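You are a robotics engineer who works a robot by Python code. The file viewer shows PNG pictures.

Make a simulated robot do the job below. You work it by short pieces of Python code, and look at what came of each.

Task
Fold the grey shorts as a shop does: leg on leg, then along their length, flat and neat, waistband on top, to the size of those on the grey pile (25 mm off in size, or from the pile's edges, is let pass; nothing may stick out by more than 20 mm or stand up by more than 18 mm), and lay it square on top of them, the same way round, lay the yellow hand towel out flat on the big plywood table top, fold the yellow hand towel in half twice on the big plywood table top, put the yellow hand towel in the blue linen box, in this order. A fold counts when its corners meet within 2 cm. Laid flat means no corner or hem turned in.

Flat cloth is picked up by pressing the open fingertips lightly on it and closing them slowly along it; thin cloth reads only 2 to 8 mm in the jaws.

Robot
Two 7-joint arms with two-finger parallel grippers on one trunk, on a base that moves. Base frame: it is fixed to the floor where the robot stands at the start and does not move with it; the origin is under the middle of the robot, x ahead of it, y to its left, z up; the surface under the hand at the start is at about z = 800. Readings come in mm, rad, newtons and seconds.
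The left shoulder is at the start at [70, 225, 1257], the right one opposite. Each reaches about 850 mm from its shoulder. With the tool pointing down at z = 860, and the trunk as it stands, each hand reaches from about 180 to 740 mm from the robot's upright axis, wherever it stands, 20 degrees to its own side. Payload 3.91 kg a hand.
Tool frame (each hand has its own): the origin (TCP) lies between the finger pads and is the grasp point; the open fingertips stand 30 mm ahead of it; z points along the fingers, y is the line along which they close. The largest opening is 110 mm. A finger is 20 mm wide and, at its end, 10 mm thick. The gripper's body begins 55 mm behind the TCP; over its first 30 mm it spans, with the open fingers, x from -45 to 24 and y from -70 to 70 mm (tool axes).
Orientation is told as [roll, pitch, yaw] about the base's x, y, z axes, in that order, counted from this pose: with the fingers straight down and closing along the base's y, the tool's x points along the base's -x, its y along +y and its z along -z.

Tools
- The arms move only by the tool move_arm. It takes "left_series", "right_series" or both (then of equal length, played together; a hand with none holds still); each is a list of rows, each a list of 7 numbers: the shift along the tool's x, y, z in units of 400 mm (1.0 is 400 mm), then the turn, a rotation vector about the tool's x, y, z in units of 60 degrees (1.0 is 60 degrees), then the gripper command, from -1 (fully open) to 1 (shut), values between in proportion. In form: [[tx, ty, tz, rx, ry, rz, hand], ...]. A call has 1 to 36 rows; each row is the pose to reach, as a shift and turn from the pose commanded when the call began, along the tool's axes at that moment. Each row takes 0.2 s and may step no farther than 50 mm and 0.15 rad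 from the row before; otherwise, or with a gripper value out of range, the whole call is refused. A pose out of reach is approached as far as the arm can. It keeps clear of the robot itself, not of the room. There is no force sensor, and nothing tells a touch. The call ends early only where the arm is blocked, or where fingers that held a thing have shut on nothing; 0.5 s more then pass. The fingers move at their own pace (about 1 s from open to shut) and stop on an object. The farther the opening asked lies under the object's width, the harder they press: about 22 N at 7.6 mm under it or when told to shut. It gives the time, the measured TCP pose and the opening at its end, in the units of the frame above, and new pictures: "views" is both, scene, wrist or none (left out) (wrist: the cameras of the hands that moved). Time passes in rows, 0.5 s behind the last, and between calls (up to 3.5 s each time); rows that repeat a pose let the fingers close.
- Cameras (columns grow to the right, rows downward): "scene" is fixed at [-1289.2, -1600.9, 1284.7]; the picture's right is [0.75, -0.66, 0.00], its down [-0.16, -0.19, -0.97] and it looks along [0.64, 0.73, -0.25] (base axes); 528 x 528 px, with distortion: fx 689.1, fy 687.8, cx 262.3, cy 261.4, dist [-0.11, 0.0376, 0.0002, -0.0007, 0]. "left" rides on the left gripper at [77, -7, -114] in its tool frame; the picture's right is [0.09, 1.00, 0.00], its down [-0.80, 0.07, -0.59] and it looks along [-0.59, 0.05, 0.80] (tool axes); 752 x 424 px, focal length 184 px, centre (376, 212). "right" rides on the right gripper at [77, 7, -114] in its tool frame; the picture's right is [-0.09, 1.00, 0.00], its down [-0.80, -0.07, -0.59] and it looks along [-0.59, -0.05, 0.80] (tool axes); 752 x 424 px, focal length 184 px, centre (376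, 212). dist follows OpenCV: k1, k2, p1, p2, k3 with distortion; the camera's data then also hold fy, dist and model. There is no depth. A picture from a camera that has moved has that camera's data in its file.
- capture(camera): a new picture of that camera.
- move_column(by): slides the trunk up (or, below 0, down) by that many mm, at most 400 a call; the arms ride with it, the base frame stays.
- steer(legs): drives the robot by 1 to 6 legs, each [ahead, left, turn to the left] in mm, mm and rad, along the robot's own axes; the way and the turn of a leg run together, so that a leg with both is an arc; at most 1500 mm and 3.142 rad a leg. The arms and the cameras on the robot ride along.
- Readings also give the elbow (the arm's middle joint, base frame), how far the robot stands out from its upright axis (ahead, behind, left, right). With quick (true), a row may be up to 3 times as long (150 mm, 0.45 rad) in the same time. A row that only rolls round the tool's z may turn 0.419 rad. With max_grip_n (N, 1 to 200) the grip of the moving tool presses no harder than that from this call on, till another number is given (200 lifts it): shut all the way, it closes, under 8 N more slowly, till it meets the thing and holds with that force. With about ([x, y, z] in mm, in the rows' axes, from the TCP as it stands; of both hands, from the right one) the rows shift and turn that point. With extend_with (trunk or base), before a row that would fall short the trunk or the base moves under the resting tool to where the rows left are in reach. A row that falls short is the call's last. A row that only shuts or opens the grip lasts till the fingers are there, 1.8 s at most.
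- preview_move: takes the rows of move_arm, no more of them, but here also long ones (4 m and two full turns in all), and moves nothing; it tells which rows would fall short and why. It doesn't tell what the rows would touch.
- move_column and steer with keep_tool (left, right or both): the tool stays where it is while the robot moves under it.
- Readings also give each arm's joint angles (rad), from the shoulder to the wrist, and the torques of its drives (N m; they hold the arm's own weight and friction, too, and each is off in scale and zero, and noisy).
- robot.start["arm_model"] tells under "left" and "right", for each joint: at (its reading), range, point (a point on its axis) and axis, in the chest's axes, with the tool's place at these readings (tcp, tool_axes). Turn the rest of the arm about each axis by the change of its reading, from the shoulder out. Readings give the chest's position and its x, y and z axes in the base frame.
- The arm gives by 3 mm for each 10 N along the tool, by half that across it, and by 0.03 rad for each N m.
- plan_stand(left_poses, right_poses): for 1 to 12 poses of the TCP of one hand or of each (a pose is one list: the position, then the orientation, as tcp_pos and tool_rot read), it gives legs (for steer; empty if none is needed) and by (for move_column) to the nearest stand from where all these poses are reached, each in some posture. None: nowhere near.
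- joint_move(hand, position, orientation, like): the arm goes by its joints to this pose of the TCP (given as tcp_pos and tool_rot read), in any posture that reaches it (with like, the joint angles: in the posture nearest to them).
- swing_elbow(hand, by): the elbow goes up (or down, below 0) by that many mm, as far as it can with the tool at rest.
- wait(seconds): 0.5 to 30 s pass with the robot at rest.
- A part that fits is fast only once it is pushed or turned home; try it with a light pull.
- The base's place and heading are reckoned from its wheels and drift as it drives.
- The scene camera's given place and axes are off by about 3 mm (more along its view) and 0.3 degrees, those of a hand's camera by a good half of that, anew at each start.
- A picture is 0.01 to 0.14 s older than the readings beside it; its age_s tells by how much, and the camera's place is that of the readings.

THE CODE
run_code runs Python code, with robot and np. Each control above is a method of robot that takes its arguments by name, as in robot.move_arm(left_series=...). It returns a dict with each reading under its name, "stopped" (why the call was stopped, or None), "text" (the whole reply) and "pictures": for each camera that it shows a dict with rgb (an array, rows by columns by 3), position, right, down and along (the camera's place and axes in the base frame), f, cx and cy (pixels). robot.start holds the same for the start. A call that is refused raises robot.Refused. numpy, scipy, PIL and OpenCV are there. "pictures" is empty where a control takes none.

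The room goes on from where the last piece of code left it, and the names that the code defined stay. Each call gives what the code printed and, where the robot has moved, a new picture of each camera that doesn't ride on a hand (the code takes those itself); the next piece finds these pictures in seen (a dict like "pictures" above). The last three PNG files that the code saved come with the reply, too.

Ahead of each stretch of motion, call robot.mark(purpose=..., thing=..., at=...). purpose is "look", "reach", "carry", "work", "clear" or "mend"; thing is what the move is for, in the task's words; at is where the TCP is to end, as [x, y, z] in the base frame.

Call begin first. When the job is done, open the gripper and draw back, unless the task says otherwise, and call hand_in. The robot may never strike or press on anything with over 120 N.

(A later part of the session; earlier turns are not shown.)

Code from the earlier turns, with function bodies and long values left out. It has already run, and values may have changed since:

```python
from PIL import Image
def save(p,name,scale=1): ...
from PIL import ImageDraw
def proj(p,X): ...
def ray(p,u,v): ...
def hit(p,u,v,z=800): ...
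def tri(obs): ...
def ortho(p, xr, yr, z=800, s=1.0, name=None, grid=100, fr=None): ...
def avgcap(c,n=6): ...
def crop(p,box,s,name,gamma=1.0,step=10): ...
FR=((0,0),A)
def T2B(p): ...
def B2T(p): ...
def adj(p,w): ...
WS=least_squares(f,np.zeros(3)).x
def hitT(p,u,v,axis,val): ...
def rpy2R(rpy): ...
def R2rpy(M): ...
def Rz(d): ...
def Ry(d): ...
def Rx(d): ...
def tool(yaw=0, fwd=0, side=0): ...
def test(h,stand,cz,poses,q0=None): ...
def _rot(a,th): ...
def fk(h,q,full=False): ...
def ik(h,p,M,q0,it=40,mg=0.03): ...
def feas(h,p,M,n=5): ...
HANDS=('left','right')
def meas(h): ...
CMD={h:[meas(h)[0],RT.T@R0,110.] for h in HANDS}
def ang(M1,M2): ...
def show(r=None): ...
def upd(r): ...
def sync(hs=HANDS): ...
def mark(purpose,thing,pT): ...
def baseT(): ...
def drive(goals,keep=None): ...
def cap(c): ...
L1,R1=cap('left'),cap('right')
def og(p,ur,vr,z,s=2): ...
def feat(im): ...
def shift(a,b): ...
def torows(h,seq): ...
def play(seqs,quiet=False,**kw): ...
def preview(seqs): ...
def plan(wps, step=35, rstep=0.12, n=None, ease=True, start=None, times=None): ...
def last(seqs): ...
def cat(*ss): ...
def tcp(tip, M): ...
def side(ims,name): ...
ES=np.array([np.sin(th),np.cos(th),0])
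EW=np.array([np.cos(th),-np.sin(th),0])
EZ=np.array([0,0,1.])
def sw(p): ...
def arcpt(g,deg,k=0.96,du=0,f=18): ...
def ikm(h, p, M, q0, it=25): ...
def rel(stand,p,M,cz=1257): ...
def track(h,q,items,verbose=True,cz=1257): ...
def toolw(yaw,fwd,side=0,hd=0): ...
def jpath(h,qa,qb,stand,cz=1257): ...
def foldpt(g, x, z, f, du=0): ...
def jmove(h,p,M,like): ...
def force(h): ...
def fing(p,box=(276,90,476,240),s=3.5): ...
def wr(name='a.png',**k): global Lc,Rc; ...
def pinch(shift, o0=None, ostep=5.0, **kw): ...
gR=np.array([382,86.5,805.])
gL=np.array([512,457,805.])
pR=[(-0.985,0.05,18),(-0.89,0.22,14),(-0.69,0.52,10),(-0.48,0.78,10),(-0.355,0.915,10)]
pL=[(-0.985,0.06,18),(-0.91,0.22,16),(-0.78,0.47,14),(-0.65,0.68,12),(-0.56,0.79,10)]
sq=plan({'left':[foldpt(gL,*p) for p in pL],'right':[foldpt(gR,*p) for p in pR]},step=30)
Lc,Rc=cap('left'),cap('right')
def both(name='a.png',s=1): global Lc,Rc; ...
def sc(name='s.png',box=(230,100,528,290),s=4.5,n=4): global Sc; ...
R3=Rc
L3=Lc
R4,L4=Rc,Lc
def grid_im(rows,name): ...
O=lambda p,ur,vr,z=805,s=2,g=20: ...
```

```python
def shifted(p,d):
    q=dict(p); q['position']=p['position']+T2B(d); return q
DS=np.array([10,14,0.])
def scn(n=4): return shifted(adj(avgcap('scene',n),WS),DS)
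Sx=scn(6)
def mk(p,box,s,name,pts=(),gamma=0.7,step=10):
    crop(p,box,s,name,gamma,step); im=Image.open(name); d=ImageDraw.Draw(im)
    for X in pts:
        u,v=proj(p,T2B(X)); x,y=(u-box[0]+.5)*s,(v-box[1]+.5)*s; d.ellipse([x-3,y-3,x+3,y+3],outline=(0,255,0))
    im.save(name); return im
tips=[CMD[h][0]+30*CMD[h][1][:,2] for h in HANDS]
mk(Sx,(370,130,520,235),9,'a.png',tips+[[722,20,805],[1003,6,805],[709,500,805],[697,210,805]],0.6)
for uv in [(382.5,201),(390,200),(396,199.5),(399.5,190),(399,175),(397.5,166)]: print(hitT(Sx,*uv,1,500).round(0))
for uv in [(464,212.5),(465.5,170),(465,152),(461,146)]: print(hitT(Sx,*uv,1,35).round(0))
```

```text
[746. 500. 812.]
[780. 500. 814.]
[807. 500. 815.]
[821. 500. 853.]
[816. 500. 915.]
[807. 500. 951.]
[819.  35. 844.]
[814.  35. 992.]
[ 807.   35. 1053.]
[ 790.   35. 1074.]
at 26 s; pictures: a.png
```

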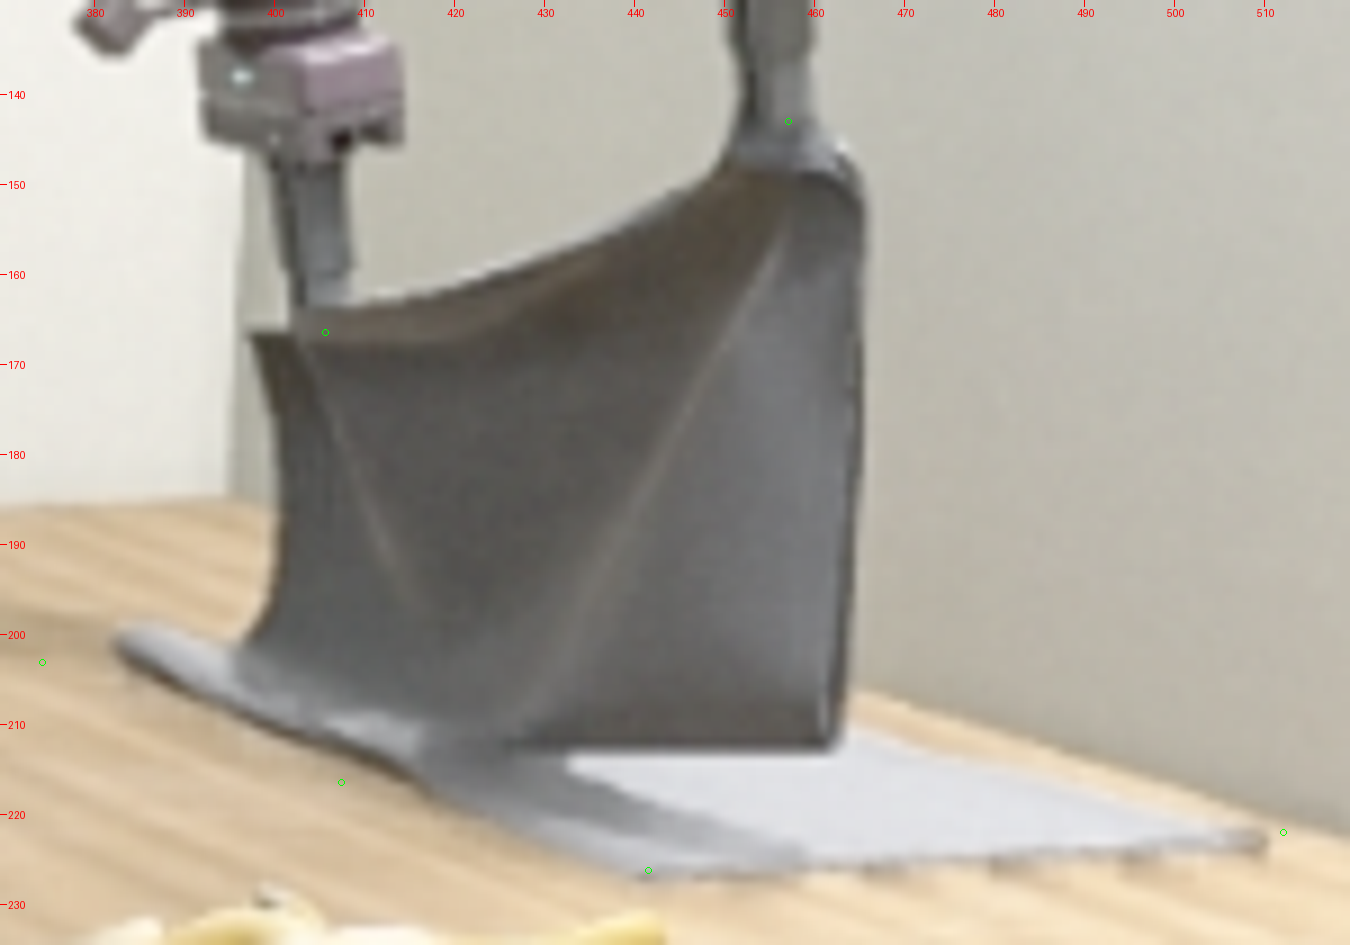

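```python
C0=np.array([685.5,23,0]); 
def wz(s,w,z,f,o=0,sd=0):
    M=tool(-3,f,sd); return (tcp(C0+s*ES+w*EW+EZ*(805+z),M),M,o)
print([np.round(sw(CMD[h][0]+30*CMD[h][1][:,2]),1) for h in HANDS])
sR,sL=49.6,426
wR=[wz(sR,*p) for p in [(42,298,10),(0,276,10),(8,238,10)]]
wL=[wz(sL,*p) for p in [(42,210,10),(0,192,10),(8,178,10)]]
wR2=[wz(sR,*p) for p in [(60,205,10),(150,120,10),(232,45,12),(275,18,14)]]
wL2=[wz(sL,*p) for p in [(40,150,8),(100,95,4),(152,42,0),(180,18,0)]]
preview(plan({'left':wL+wL2,'right':wR+wR2},step=25))
sq=plan({'left':wL+wL2[:1],'right':wR+wR2[:1]},step=22)
mark('mend','grey shorts',sq['right'][-1][0])
play(sq)
both(); Sx=scn(); mk(Sx,(360,130,520,235),9,'s.png',[[722,20,805],[1003,6,805],[709,500,805],[697,210,805]],0.6)
```

```text
[array([431.3, 108.9]), array([ 54.6, 110.4])]
preview: every row is in reach
t 28.8 stopped: None | base T [271.6 257.7] 0.5 chest z 1257.7
  left [750.4 446.3 986.1] err [-1.9  0.1  0. ] [-0.1 -0.3  0.1] open 7.0 q [ 1.95  0.76 -2.07  1.94 -1.19  0.04  2.66] elb [ 558.  678. 1333.]
  right [ 750.2   69.2 1042.2] err [-2.3 -0.1  0.9] [ 0.1 -0.1  0. ] open 4.4 q [ 2.17  0.75 -2.15  2.01 -1.2   0.15  2.83] elb [ 544. -159. 1379.]
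at 29 s; pictures: scene, a.png, s.png
```

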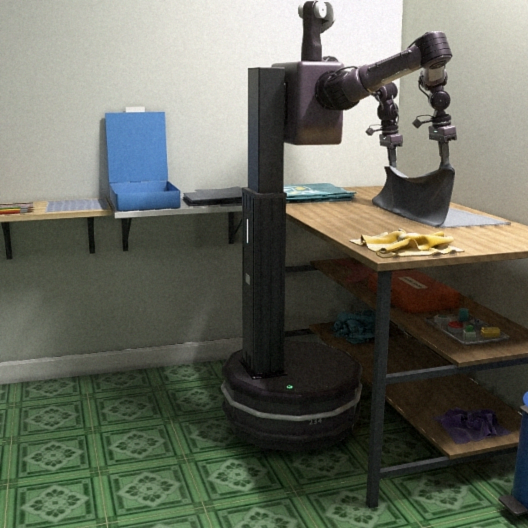

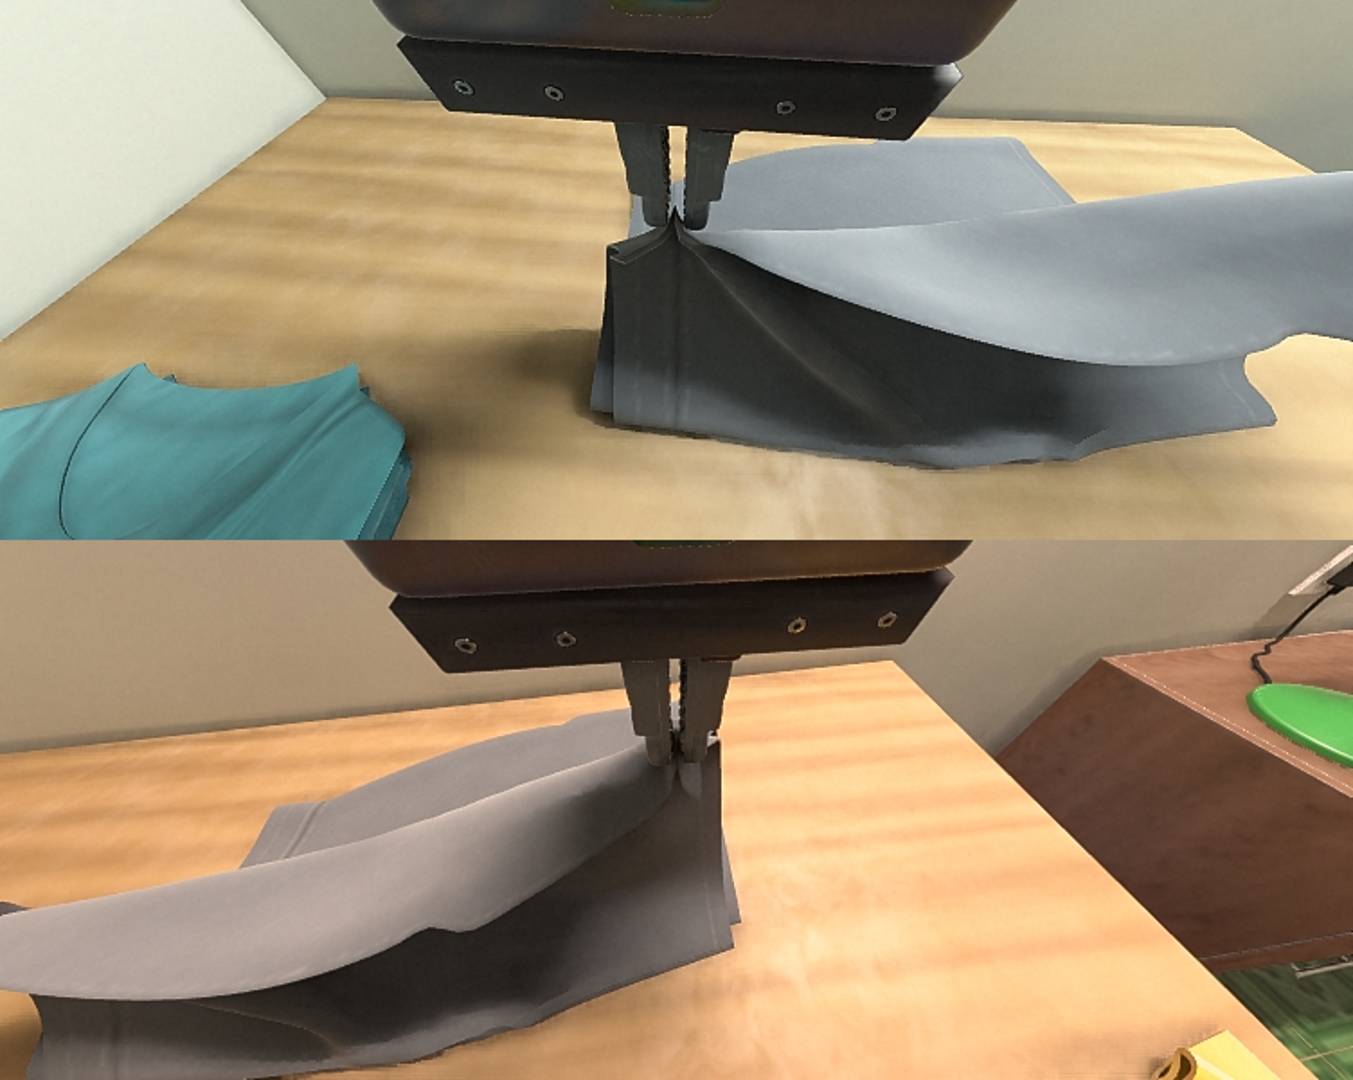

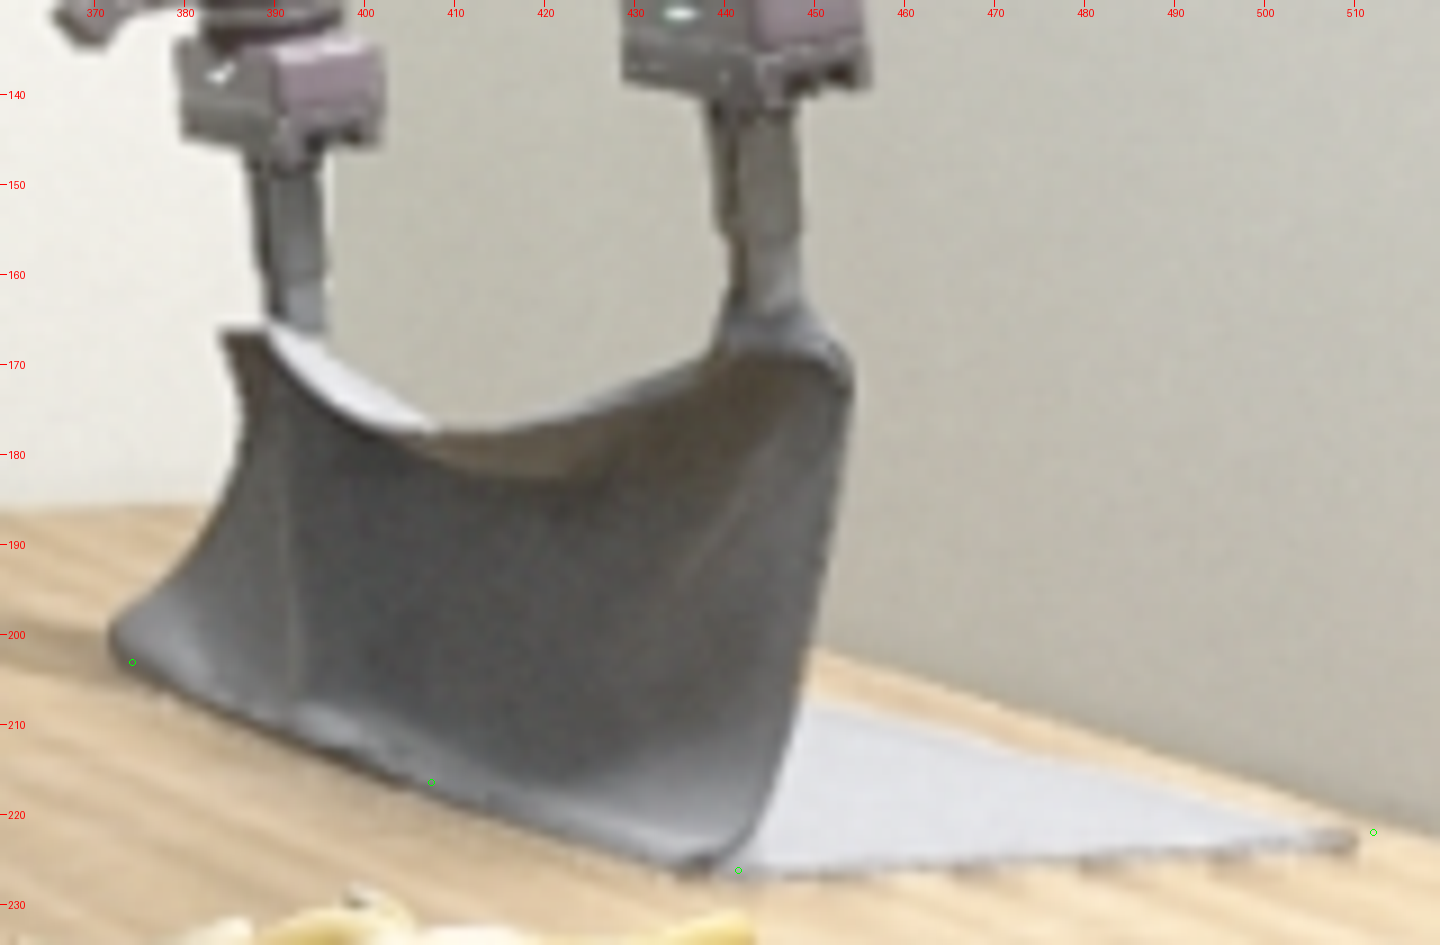

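```python
grid_im([[O(Rc,(640,1040),(-40,560),805,1.4,20)],[O(Lc,(640,1040),(-40,560),805,1.4,20)]],'a.png')
```

```text
at 29 s; pictures: a.png
```

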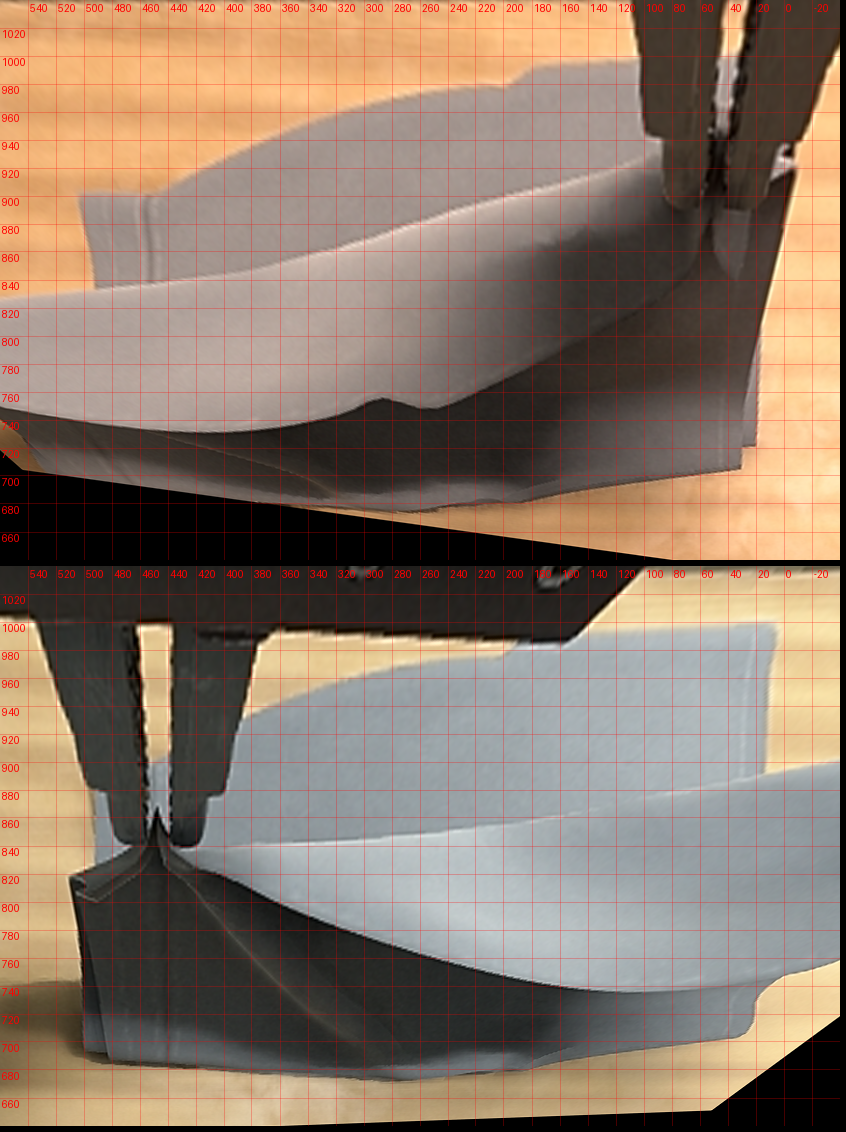

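```python
sR=45
sq=plan({'left':[wz(sL,*p) for p in [(100,98,4),(152,48,0),(175,28,0)]],'right':[wz(sR,*p) for p in [(152,120,10),(232,52,12),(268,28,14)]]},step=25)
mark('work','grey shorts',sq['right'][-1][0])
play(sq)
both(); Sx=scn(); mk(Sx,(360,150,520,235),9,'s.png',[[722,20,805],[1000,6,805],[709,500,805],[697,210,805]],0.6)
grid_im([[O(Rc,(680,1040),(-40,560),808,1.4,20)],[O(Lc,(680,1040),(-40,560),808,1.4,20)]],'b.png')
```

```text
t 32.8 stopped: None | base T [271.6 257.7] 0.5 chest z 1257.9
  left [880.3 439.5 863.7] err [-1.1 -0.3  0.7] [-0.  -0.4 -0.1] open 7.0 q [ 1.59  0.29 -2.16  1.   -1.06  0.31  2.3 ] elb [ 635.  555. 1252.]
  right [957.   55.7 866.4] err [-0.8  1.1  1.9] [ 0.2 -0.2  0. ] open 4.6 q [ 1.54  0.3  -2.14  0.85 -0.9   0.18  2.33] elb [ 639.  -36. 1239.]
at 33 s; pictures: scene, a.png, s.png, b.png
```

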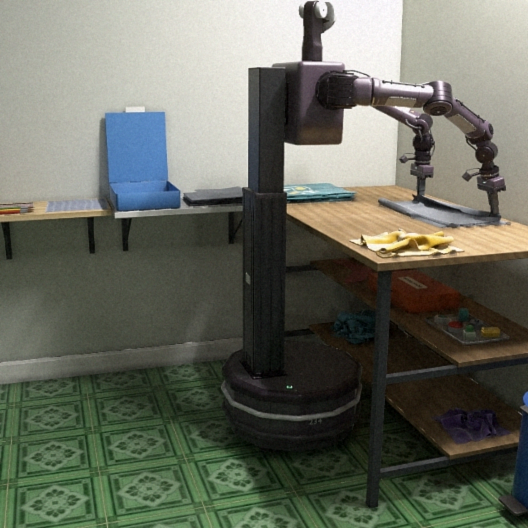

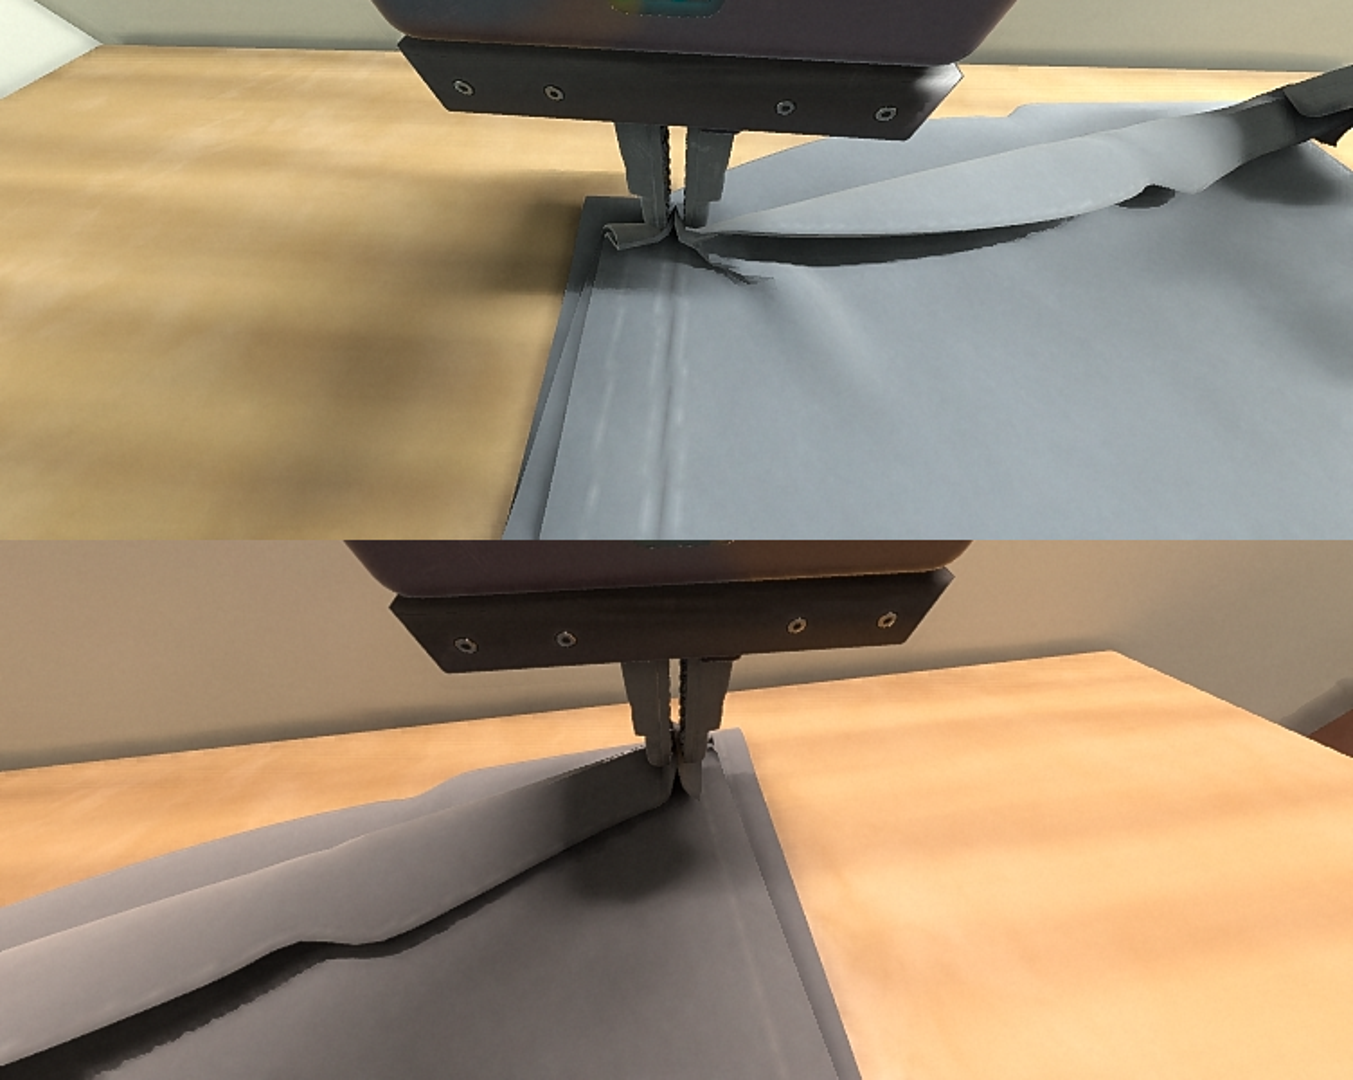

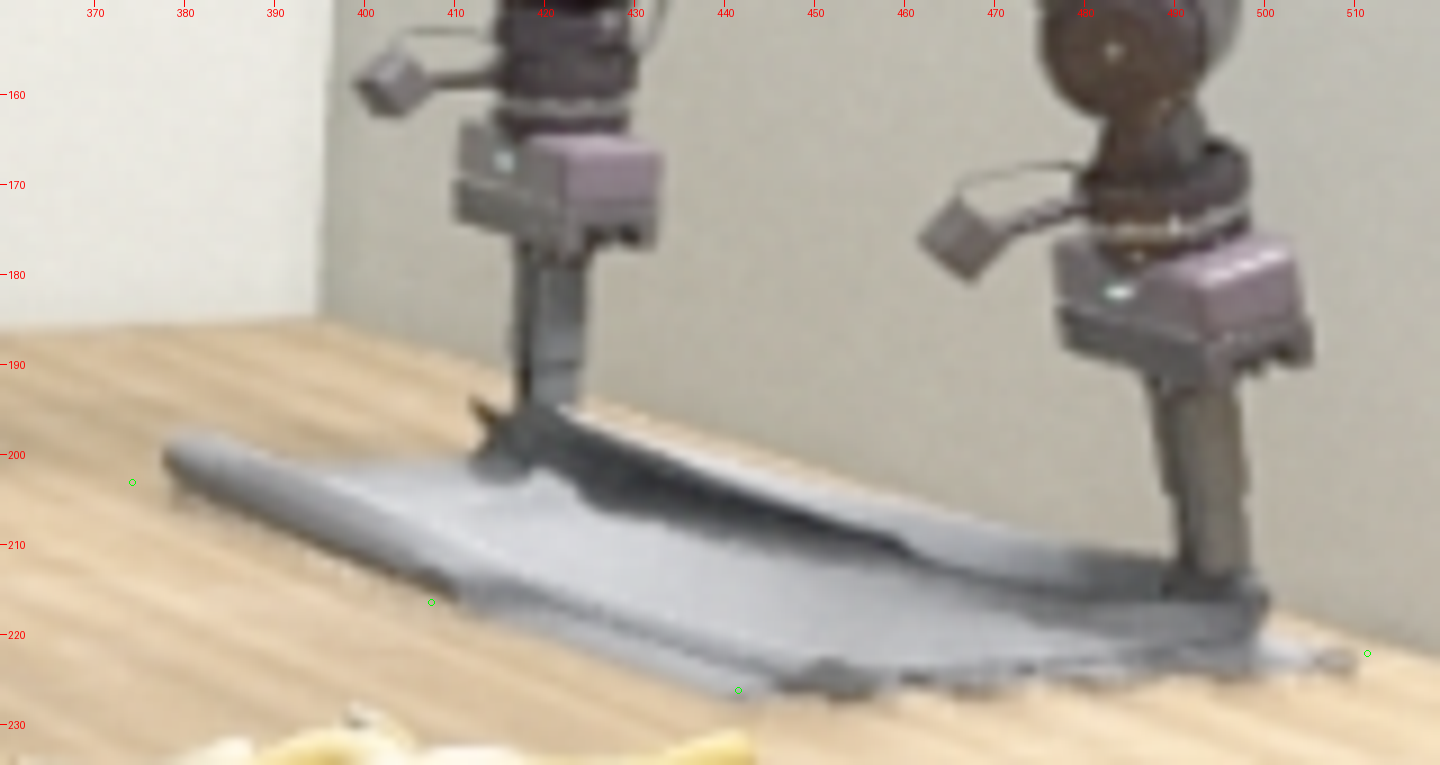

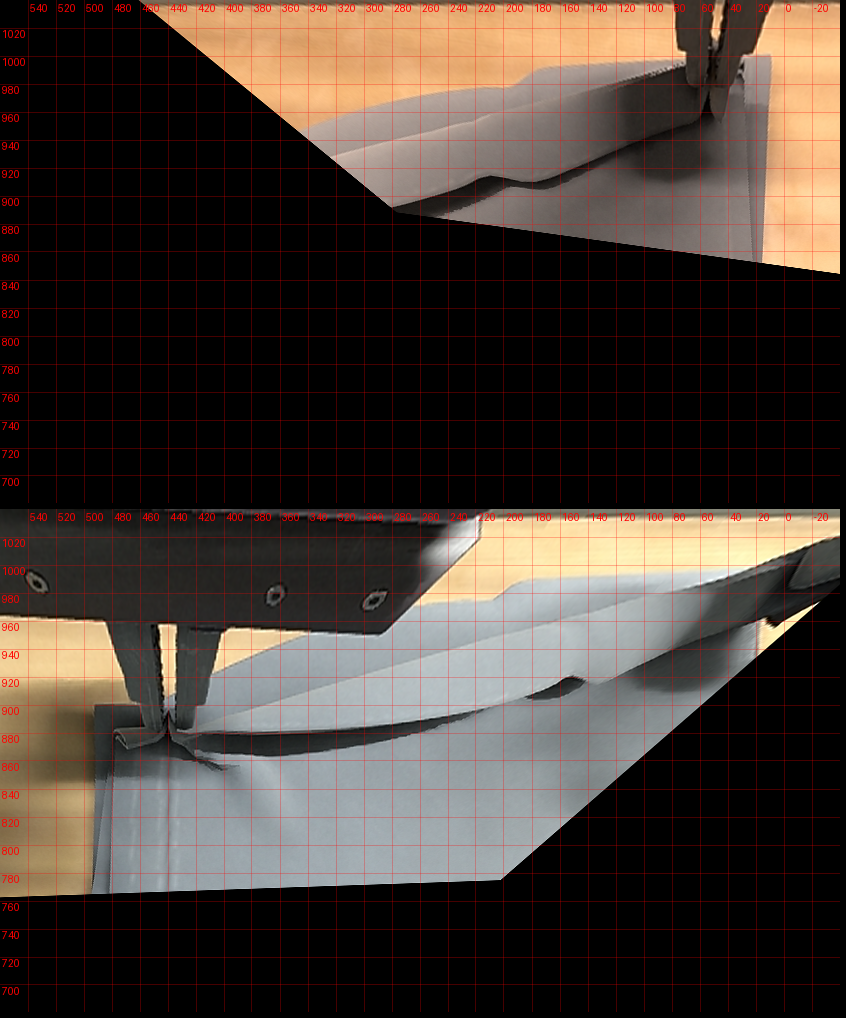

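```python
up=plan({'left':[wz(sL,*p) for p in [(105,108,4),(28,190,8),(4,190,10)]],'right':[wz(sR,*p) for p in [(160,145,10),(42,266,10),(8,264,10)]]},step=38)
dn=plan({'left':[wz(sL,*p) for p in [(6,176,10),(38,144,8),(92,90,4),(135,46,0),(151,28,0)]],'right':[wz(sR,*p) for p in [(10,238,10),(60,202,10),(148,116,10),(218,48,10),(243,26,10)]]},step=27,start=last(up))
mark('mend','grey shorts',dn['right'][-1][0])
play(cat(up,dn))
both(); Sx=scn(); mk(Sx,(360,150,520,235),9,'s.png',[[722,20,805],[1000,6,805],[709,500,805],[697,210,805]],0.6)
grid_im([[O(Rc,(780,1040),(-40,560),808,2,20)],[O(Lc,(720,1040),(-40,560),808,2,20)]],'b.png')
```

```text
t 39.4 stopped: None | base T [271.6 257.7] 0.5 chest z 1257.6
  left [856.3 440.8 863.5] err [-1.1 -0.2  0.5] [-0.  -0.5  0.2] open 7.0 q [ 1.6   0.38 -2.13  1.16 -1.06  0.23  2.35] elb [ 628.  578. 1257.]
  right [933.8  57.  864.1] err [-1.3  1.3  1.8] [ 0.2 -0.2  0.2] open 4.4 q [ 1.57  0.31 -2.18  0.92 -0.92  0.23  2.37] elb [ 638.  -41. 1247.]
at 40 s; pictures: scene, a.png, s.png, b.png
```

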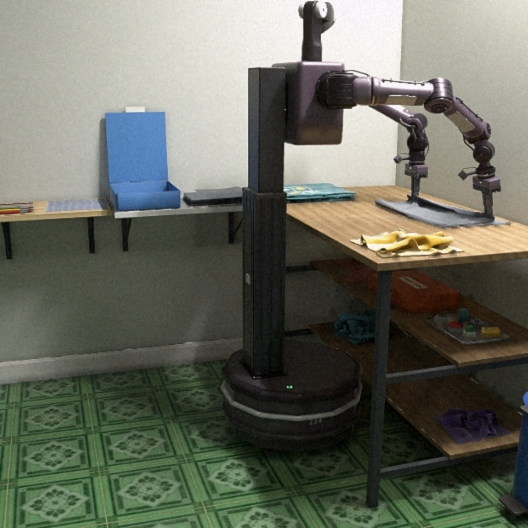

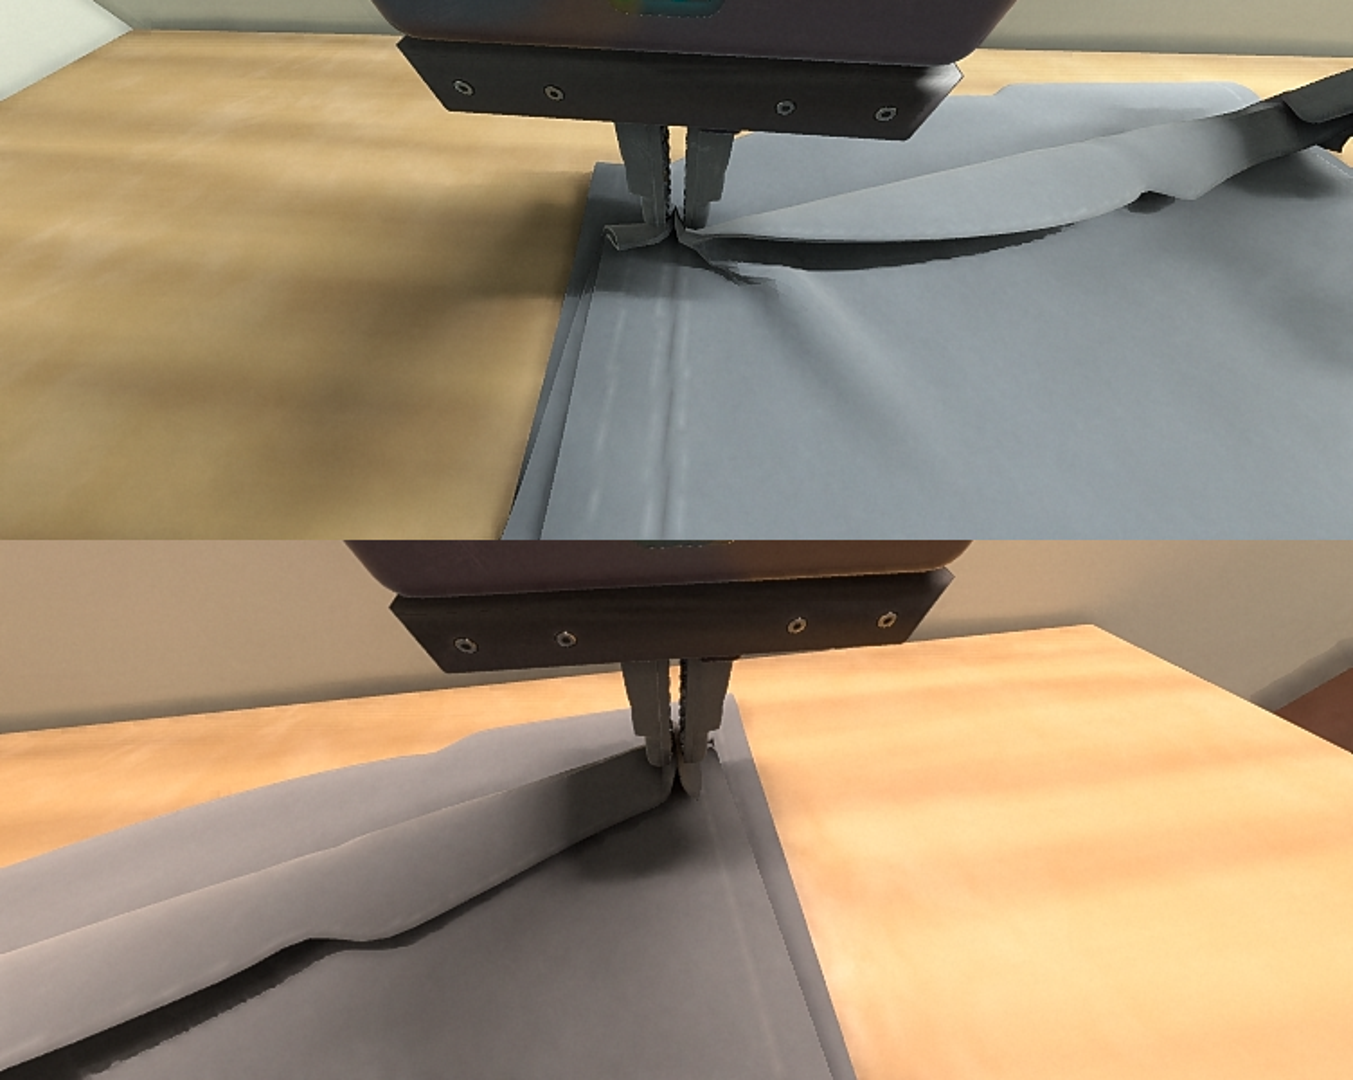

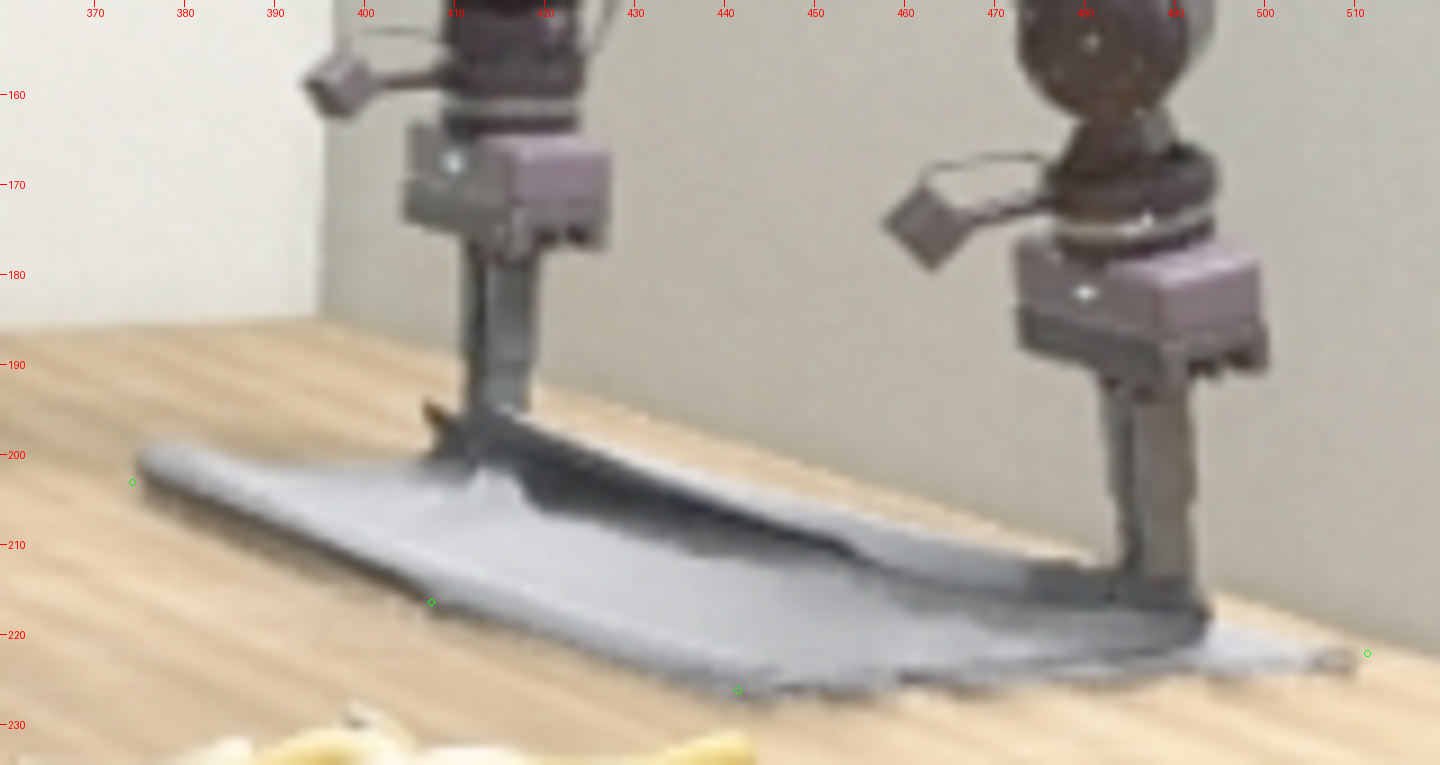

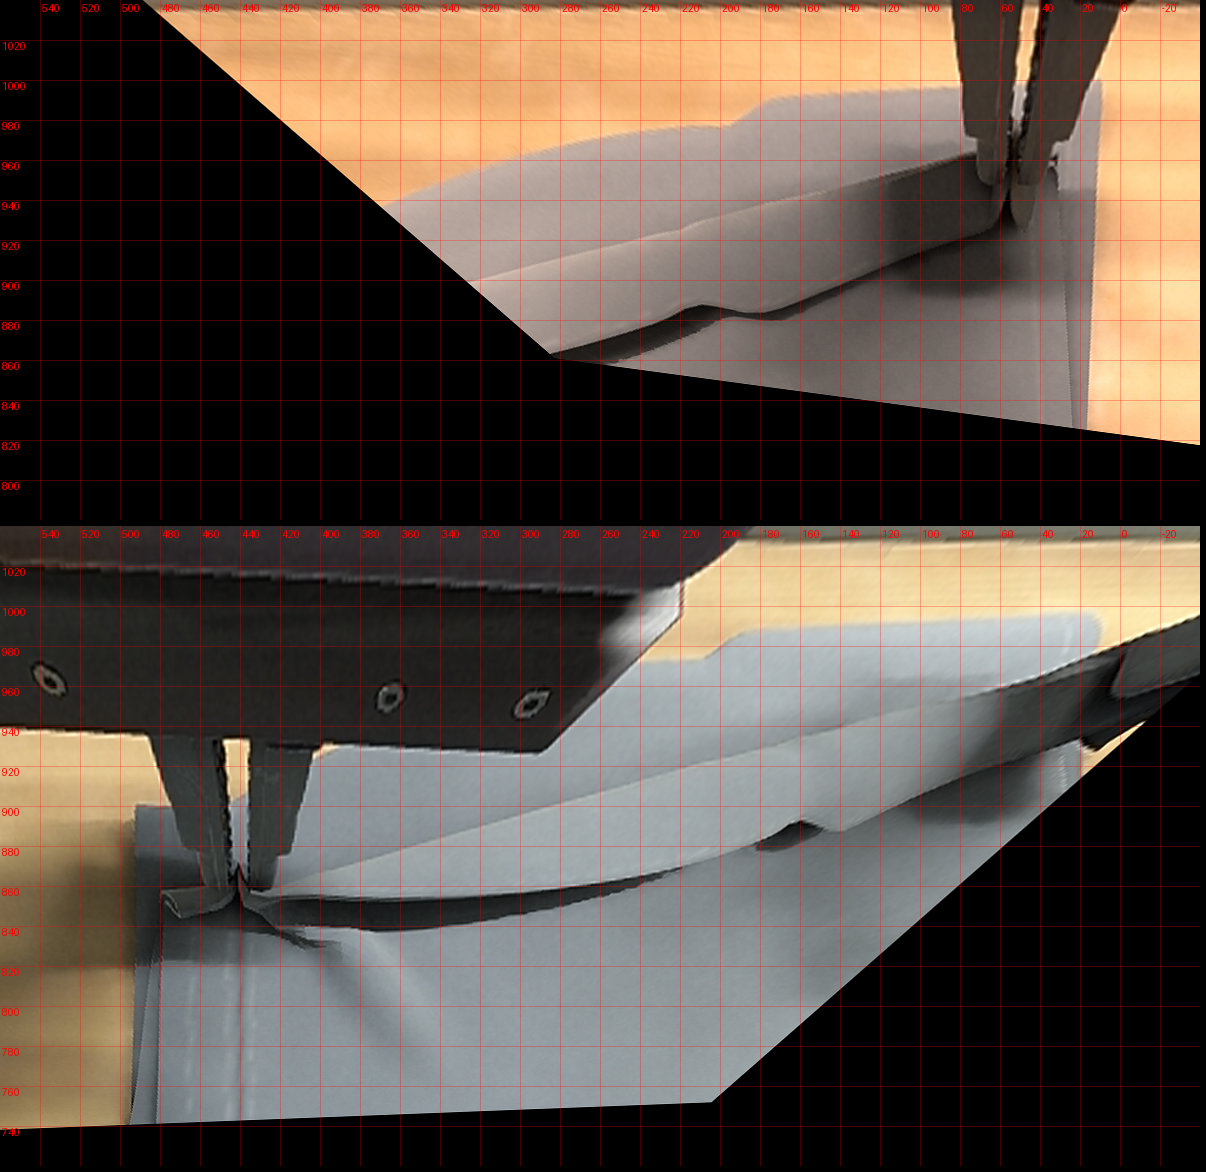

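```python
mark('clear','grey shorts',wz(sR,215,150,10)[0])
op={h:[(CMD[h][0]+EW*d+EZ*e,CMD[h][1],o) for d,e,o in [(2,0,20),(4,1,34),(6,4,40)]] for h in HANDS}
up=plan({'left':[wz(sL,162,75,0,44),wz(sL-10,110,170,0,50)],'right':[wz(sR,255,75,10,44),wz(sR+15,150,170,4,50)]},start=last(op),step=35)
play(cat(op,up))
both(); Sx=scn(); mk(Sx,(360,150,520,235),9,'s.png',[[722,20,805],[1000,6,805],[709,500,805],[697,210,805]],0.6)
grid_im([[O(Rc,(680,1040),(-40,560),808,1.7,20)],[O(Lc,(680,1040),(-40,560),808,1.7,20)]],'b.png')
```

```text
t 42.6 stopped: None | base T [271.6 257.7] 0.5 chest z 1257.6
  left [ 814.1  433.6 1005.7] err [-1.9  0.5  0.7] [ 0.1 -0.1  0.2] open 50.8 q [ 1.92  0.53 -2.05  1.53 -1.28  0.3   2.49] elb [ 597.  620. 1340.]
  right [ 844.1   75.5 1007. ] err [-2.1  0.4  1.4] [ 0.2 -0.3  0.2] open 49.7 q [ 1.9   0.55 -2.03  1.47 -1.26  0.24  2.54] elb [ 602. -106. 1334.]
at 43 s; pictures: scene, a.png, s.png, b.png
```

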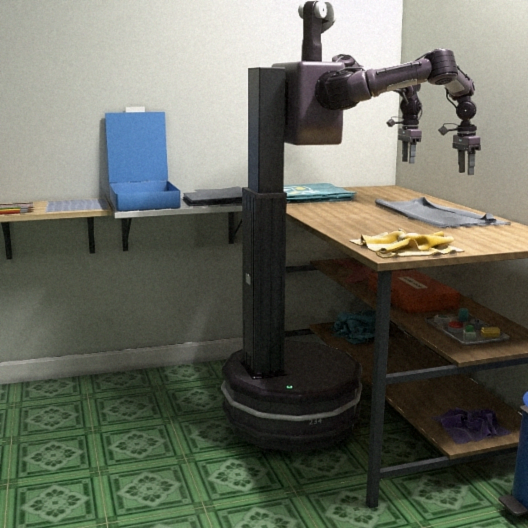

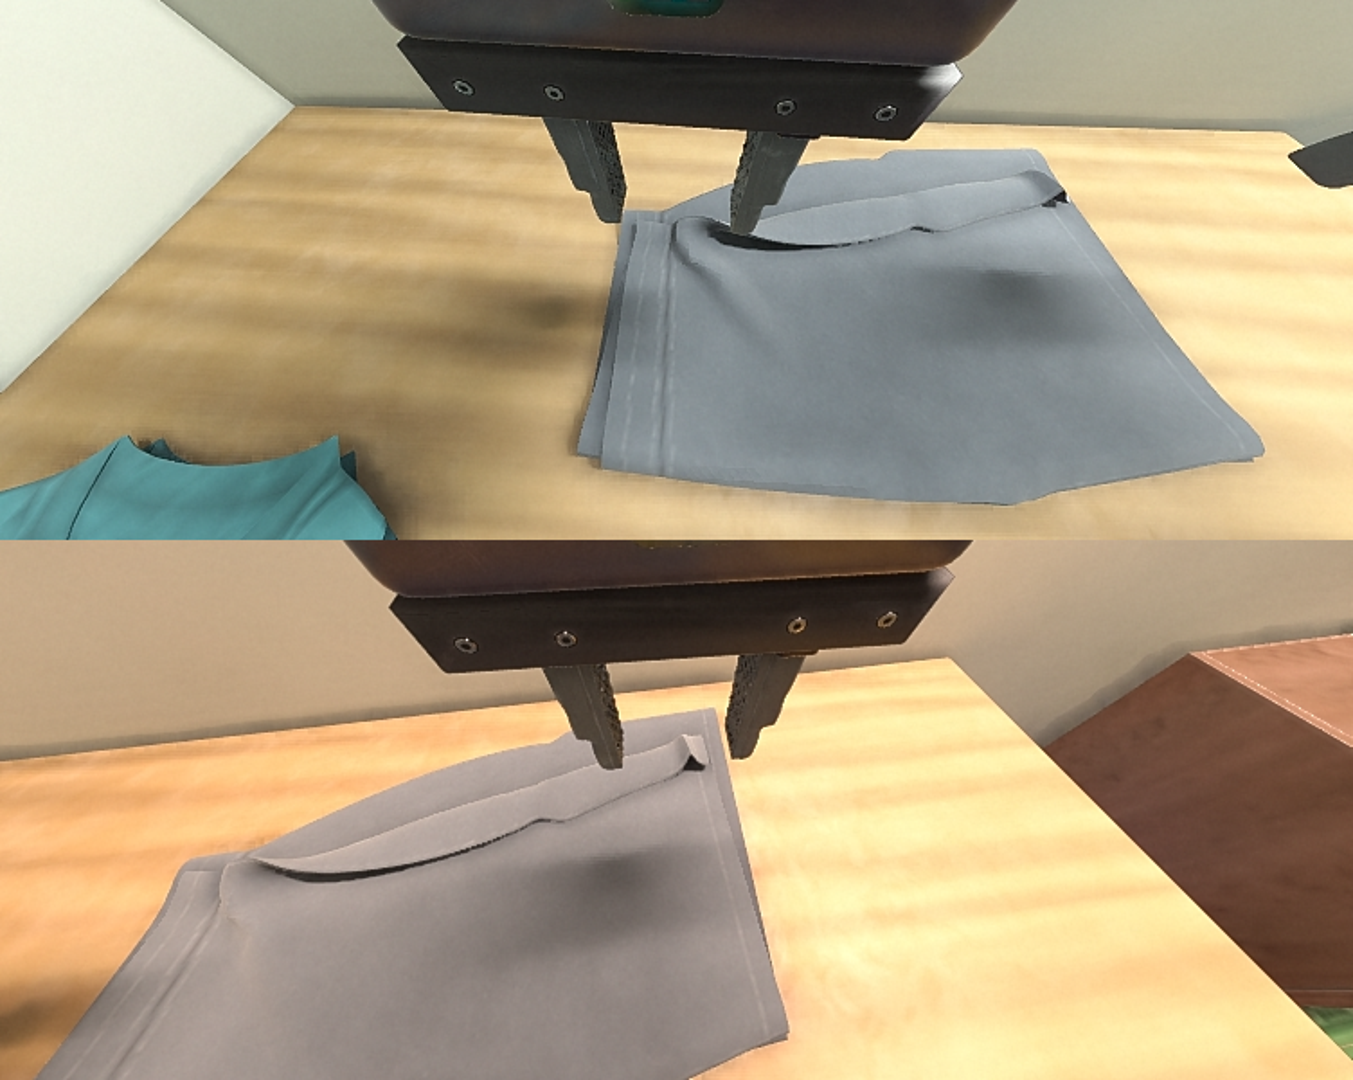

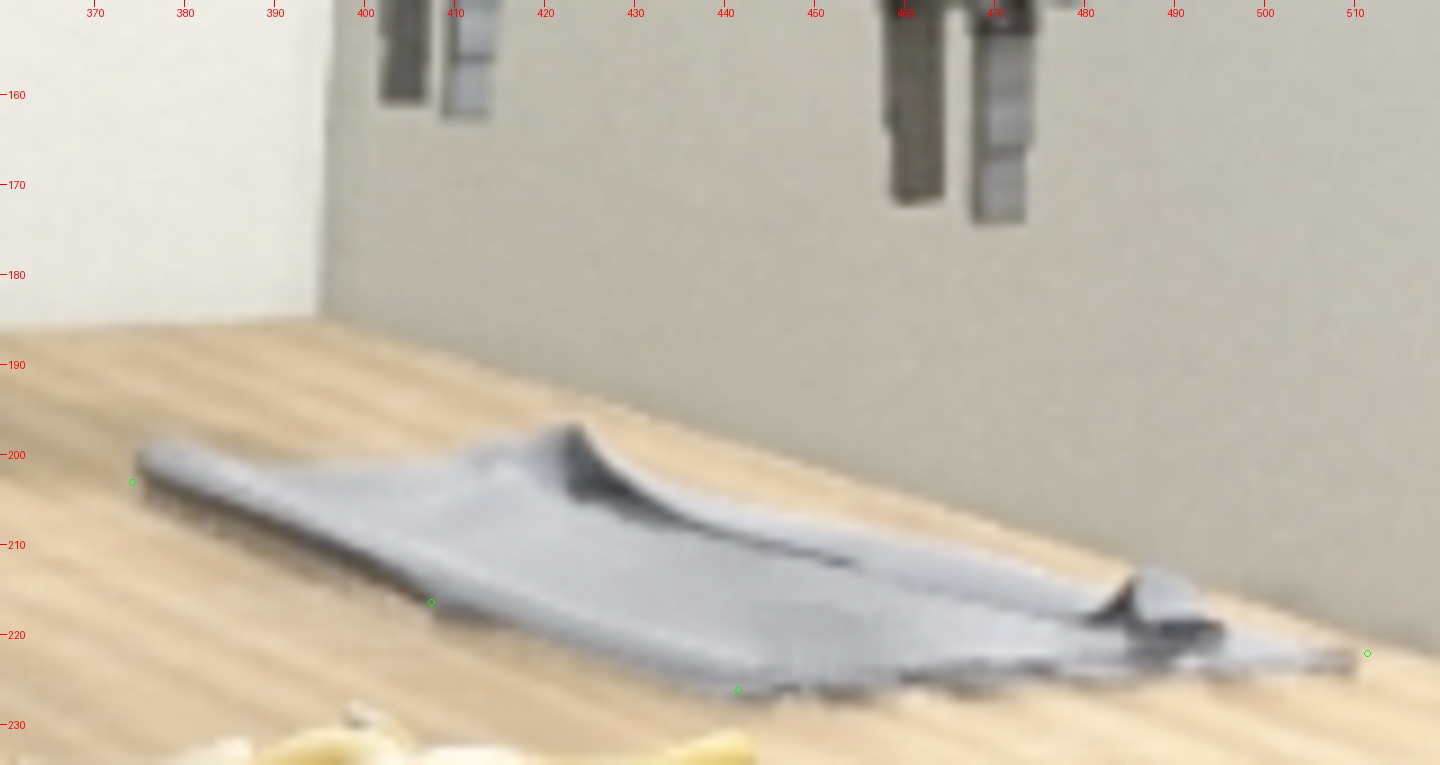

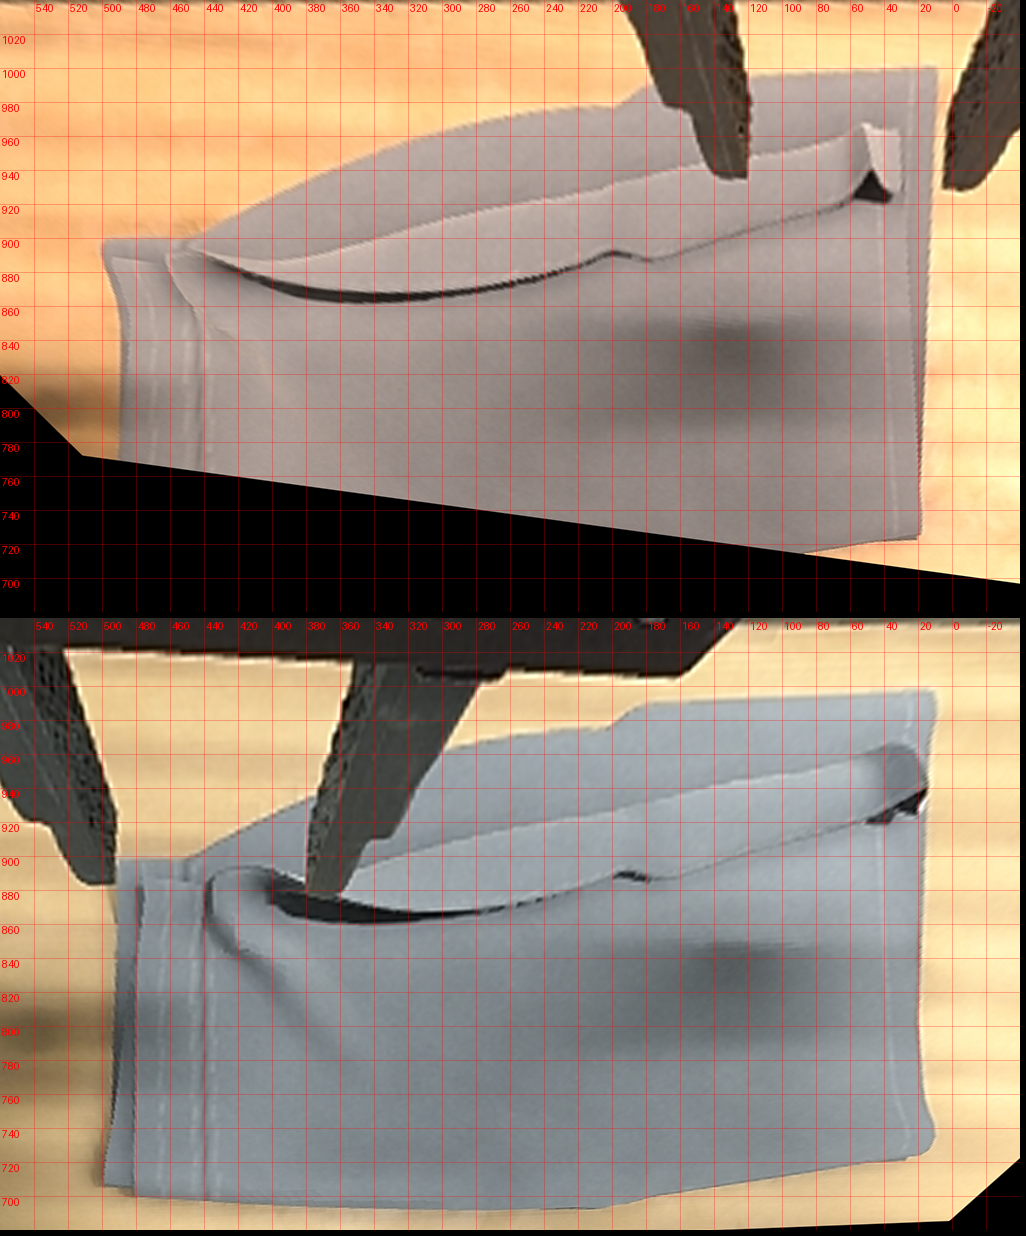

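```python
def ft(u,v,z,yaw=0,f=0,o=0,sd=0):
    M=tool(yaw,f,sd); x=M[:,0]
    # (u,v): middle of the fingertips; z: their lowest edge
    return (np.array([u,v,z+10*abs(x[2])])-30*M[:,2],M,o)
app=plan({'left':[ft(838,322,850,0,0,110),ft(841,322,810,0,0,110)],'right':[ft(868,121,850,13,4,110),ft(871,121,810,13,4,110)]},step=30)
sw1=plan({'left':[ft(890,322,810,7,6,110),ft(940,324,809.5,15,13,110)],'right':[ft(925,121,810,9,11,110),ft(982,122,809.5,4,19,110)]},step=13,start=last(app))
preview(cat(app,sw1))
mark('mend','grey shorts',sw1['right'][-1][0])
play(app,quiet=True); wr('a.png',box=(226,60,526,240),s=2.4)
show()
```

```text
preview: every row is in reach
t 44.9 stopped: None | base T [271.6 257.7] 0.5 chest z 1257.2
  left [840.6 321.1 840.7] err [-0.4 -0.9  0.7] [ 0.1 -0.4  0.1] open 109.9 q [ 1.51  0.11 -2.06  1.03 -1.1   0.18  2.55] elb [ 642.  500. 1229.]
  right [867.8 121.2 842.2] err [-1.1  0.7  1.6] [ 0.2 -0.3  0.3] open 109.6 q [ 1.57  0.29 -2.17  1.13 -0.96  0.2   2.27] elb [ 639.  -34. 1247.]
at 45 s; pictures: scene, a.png
```

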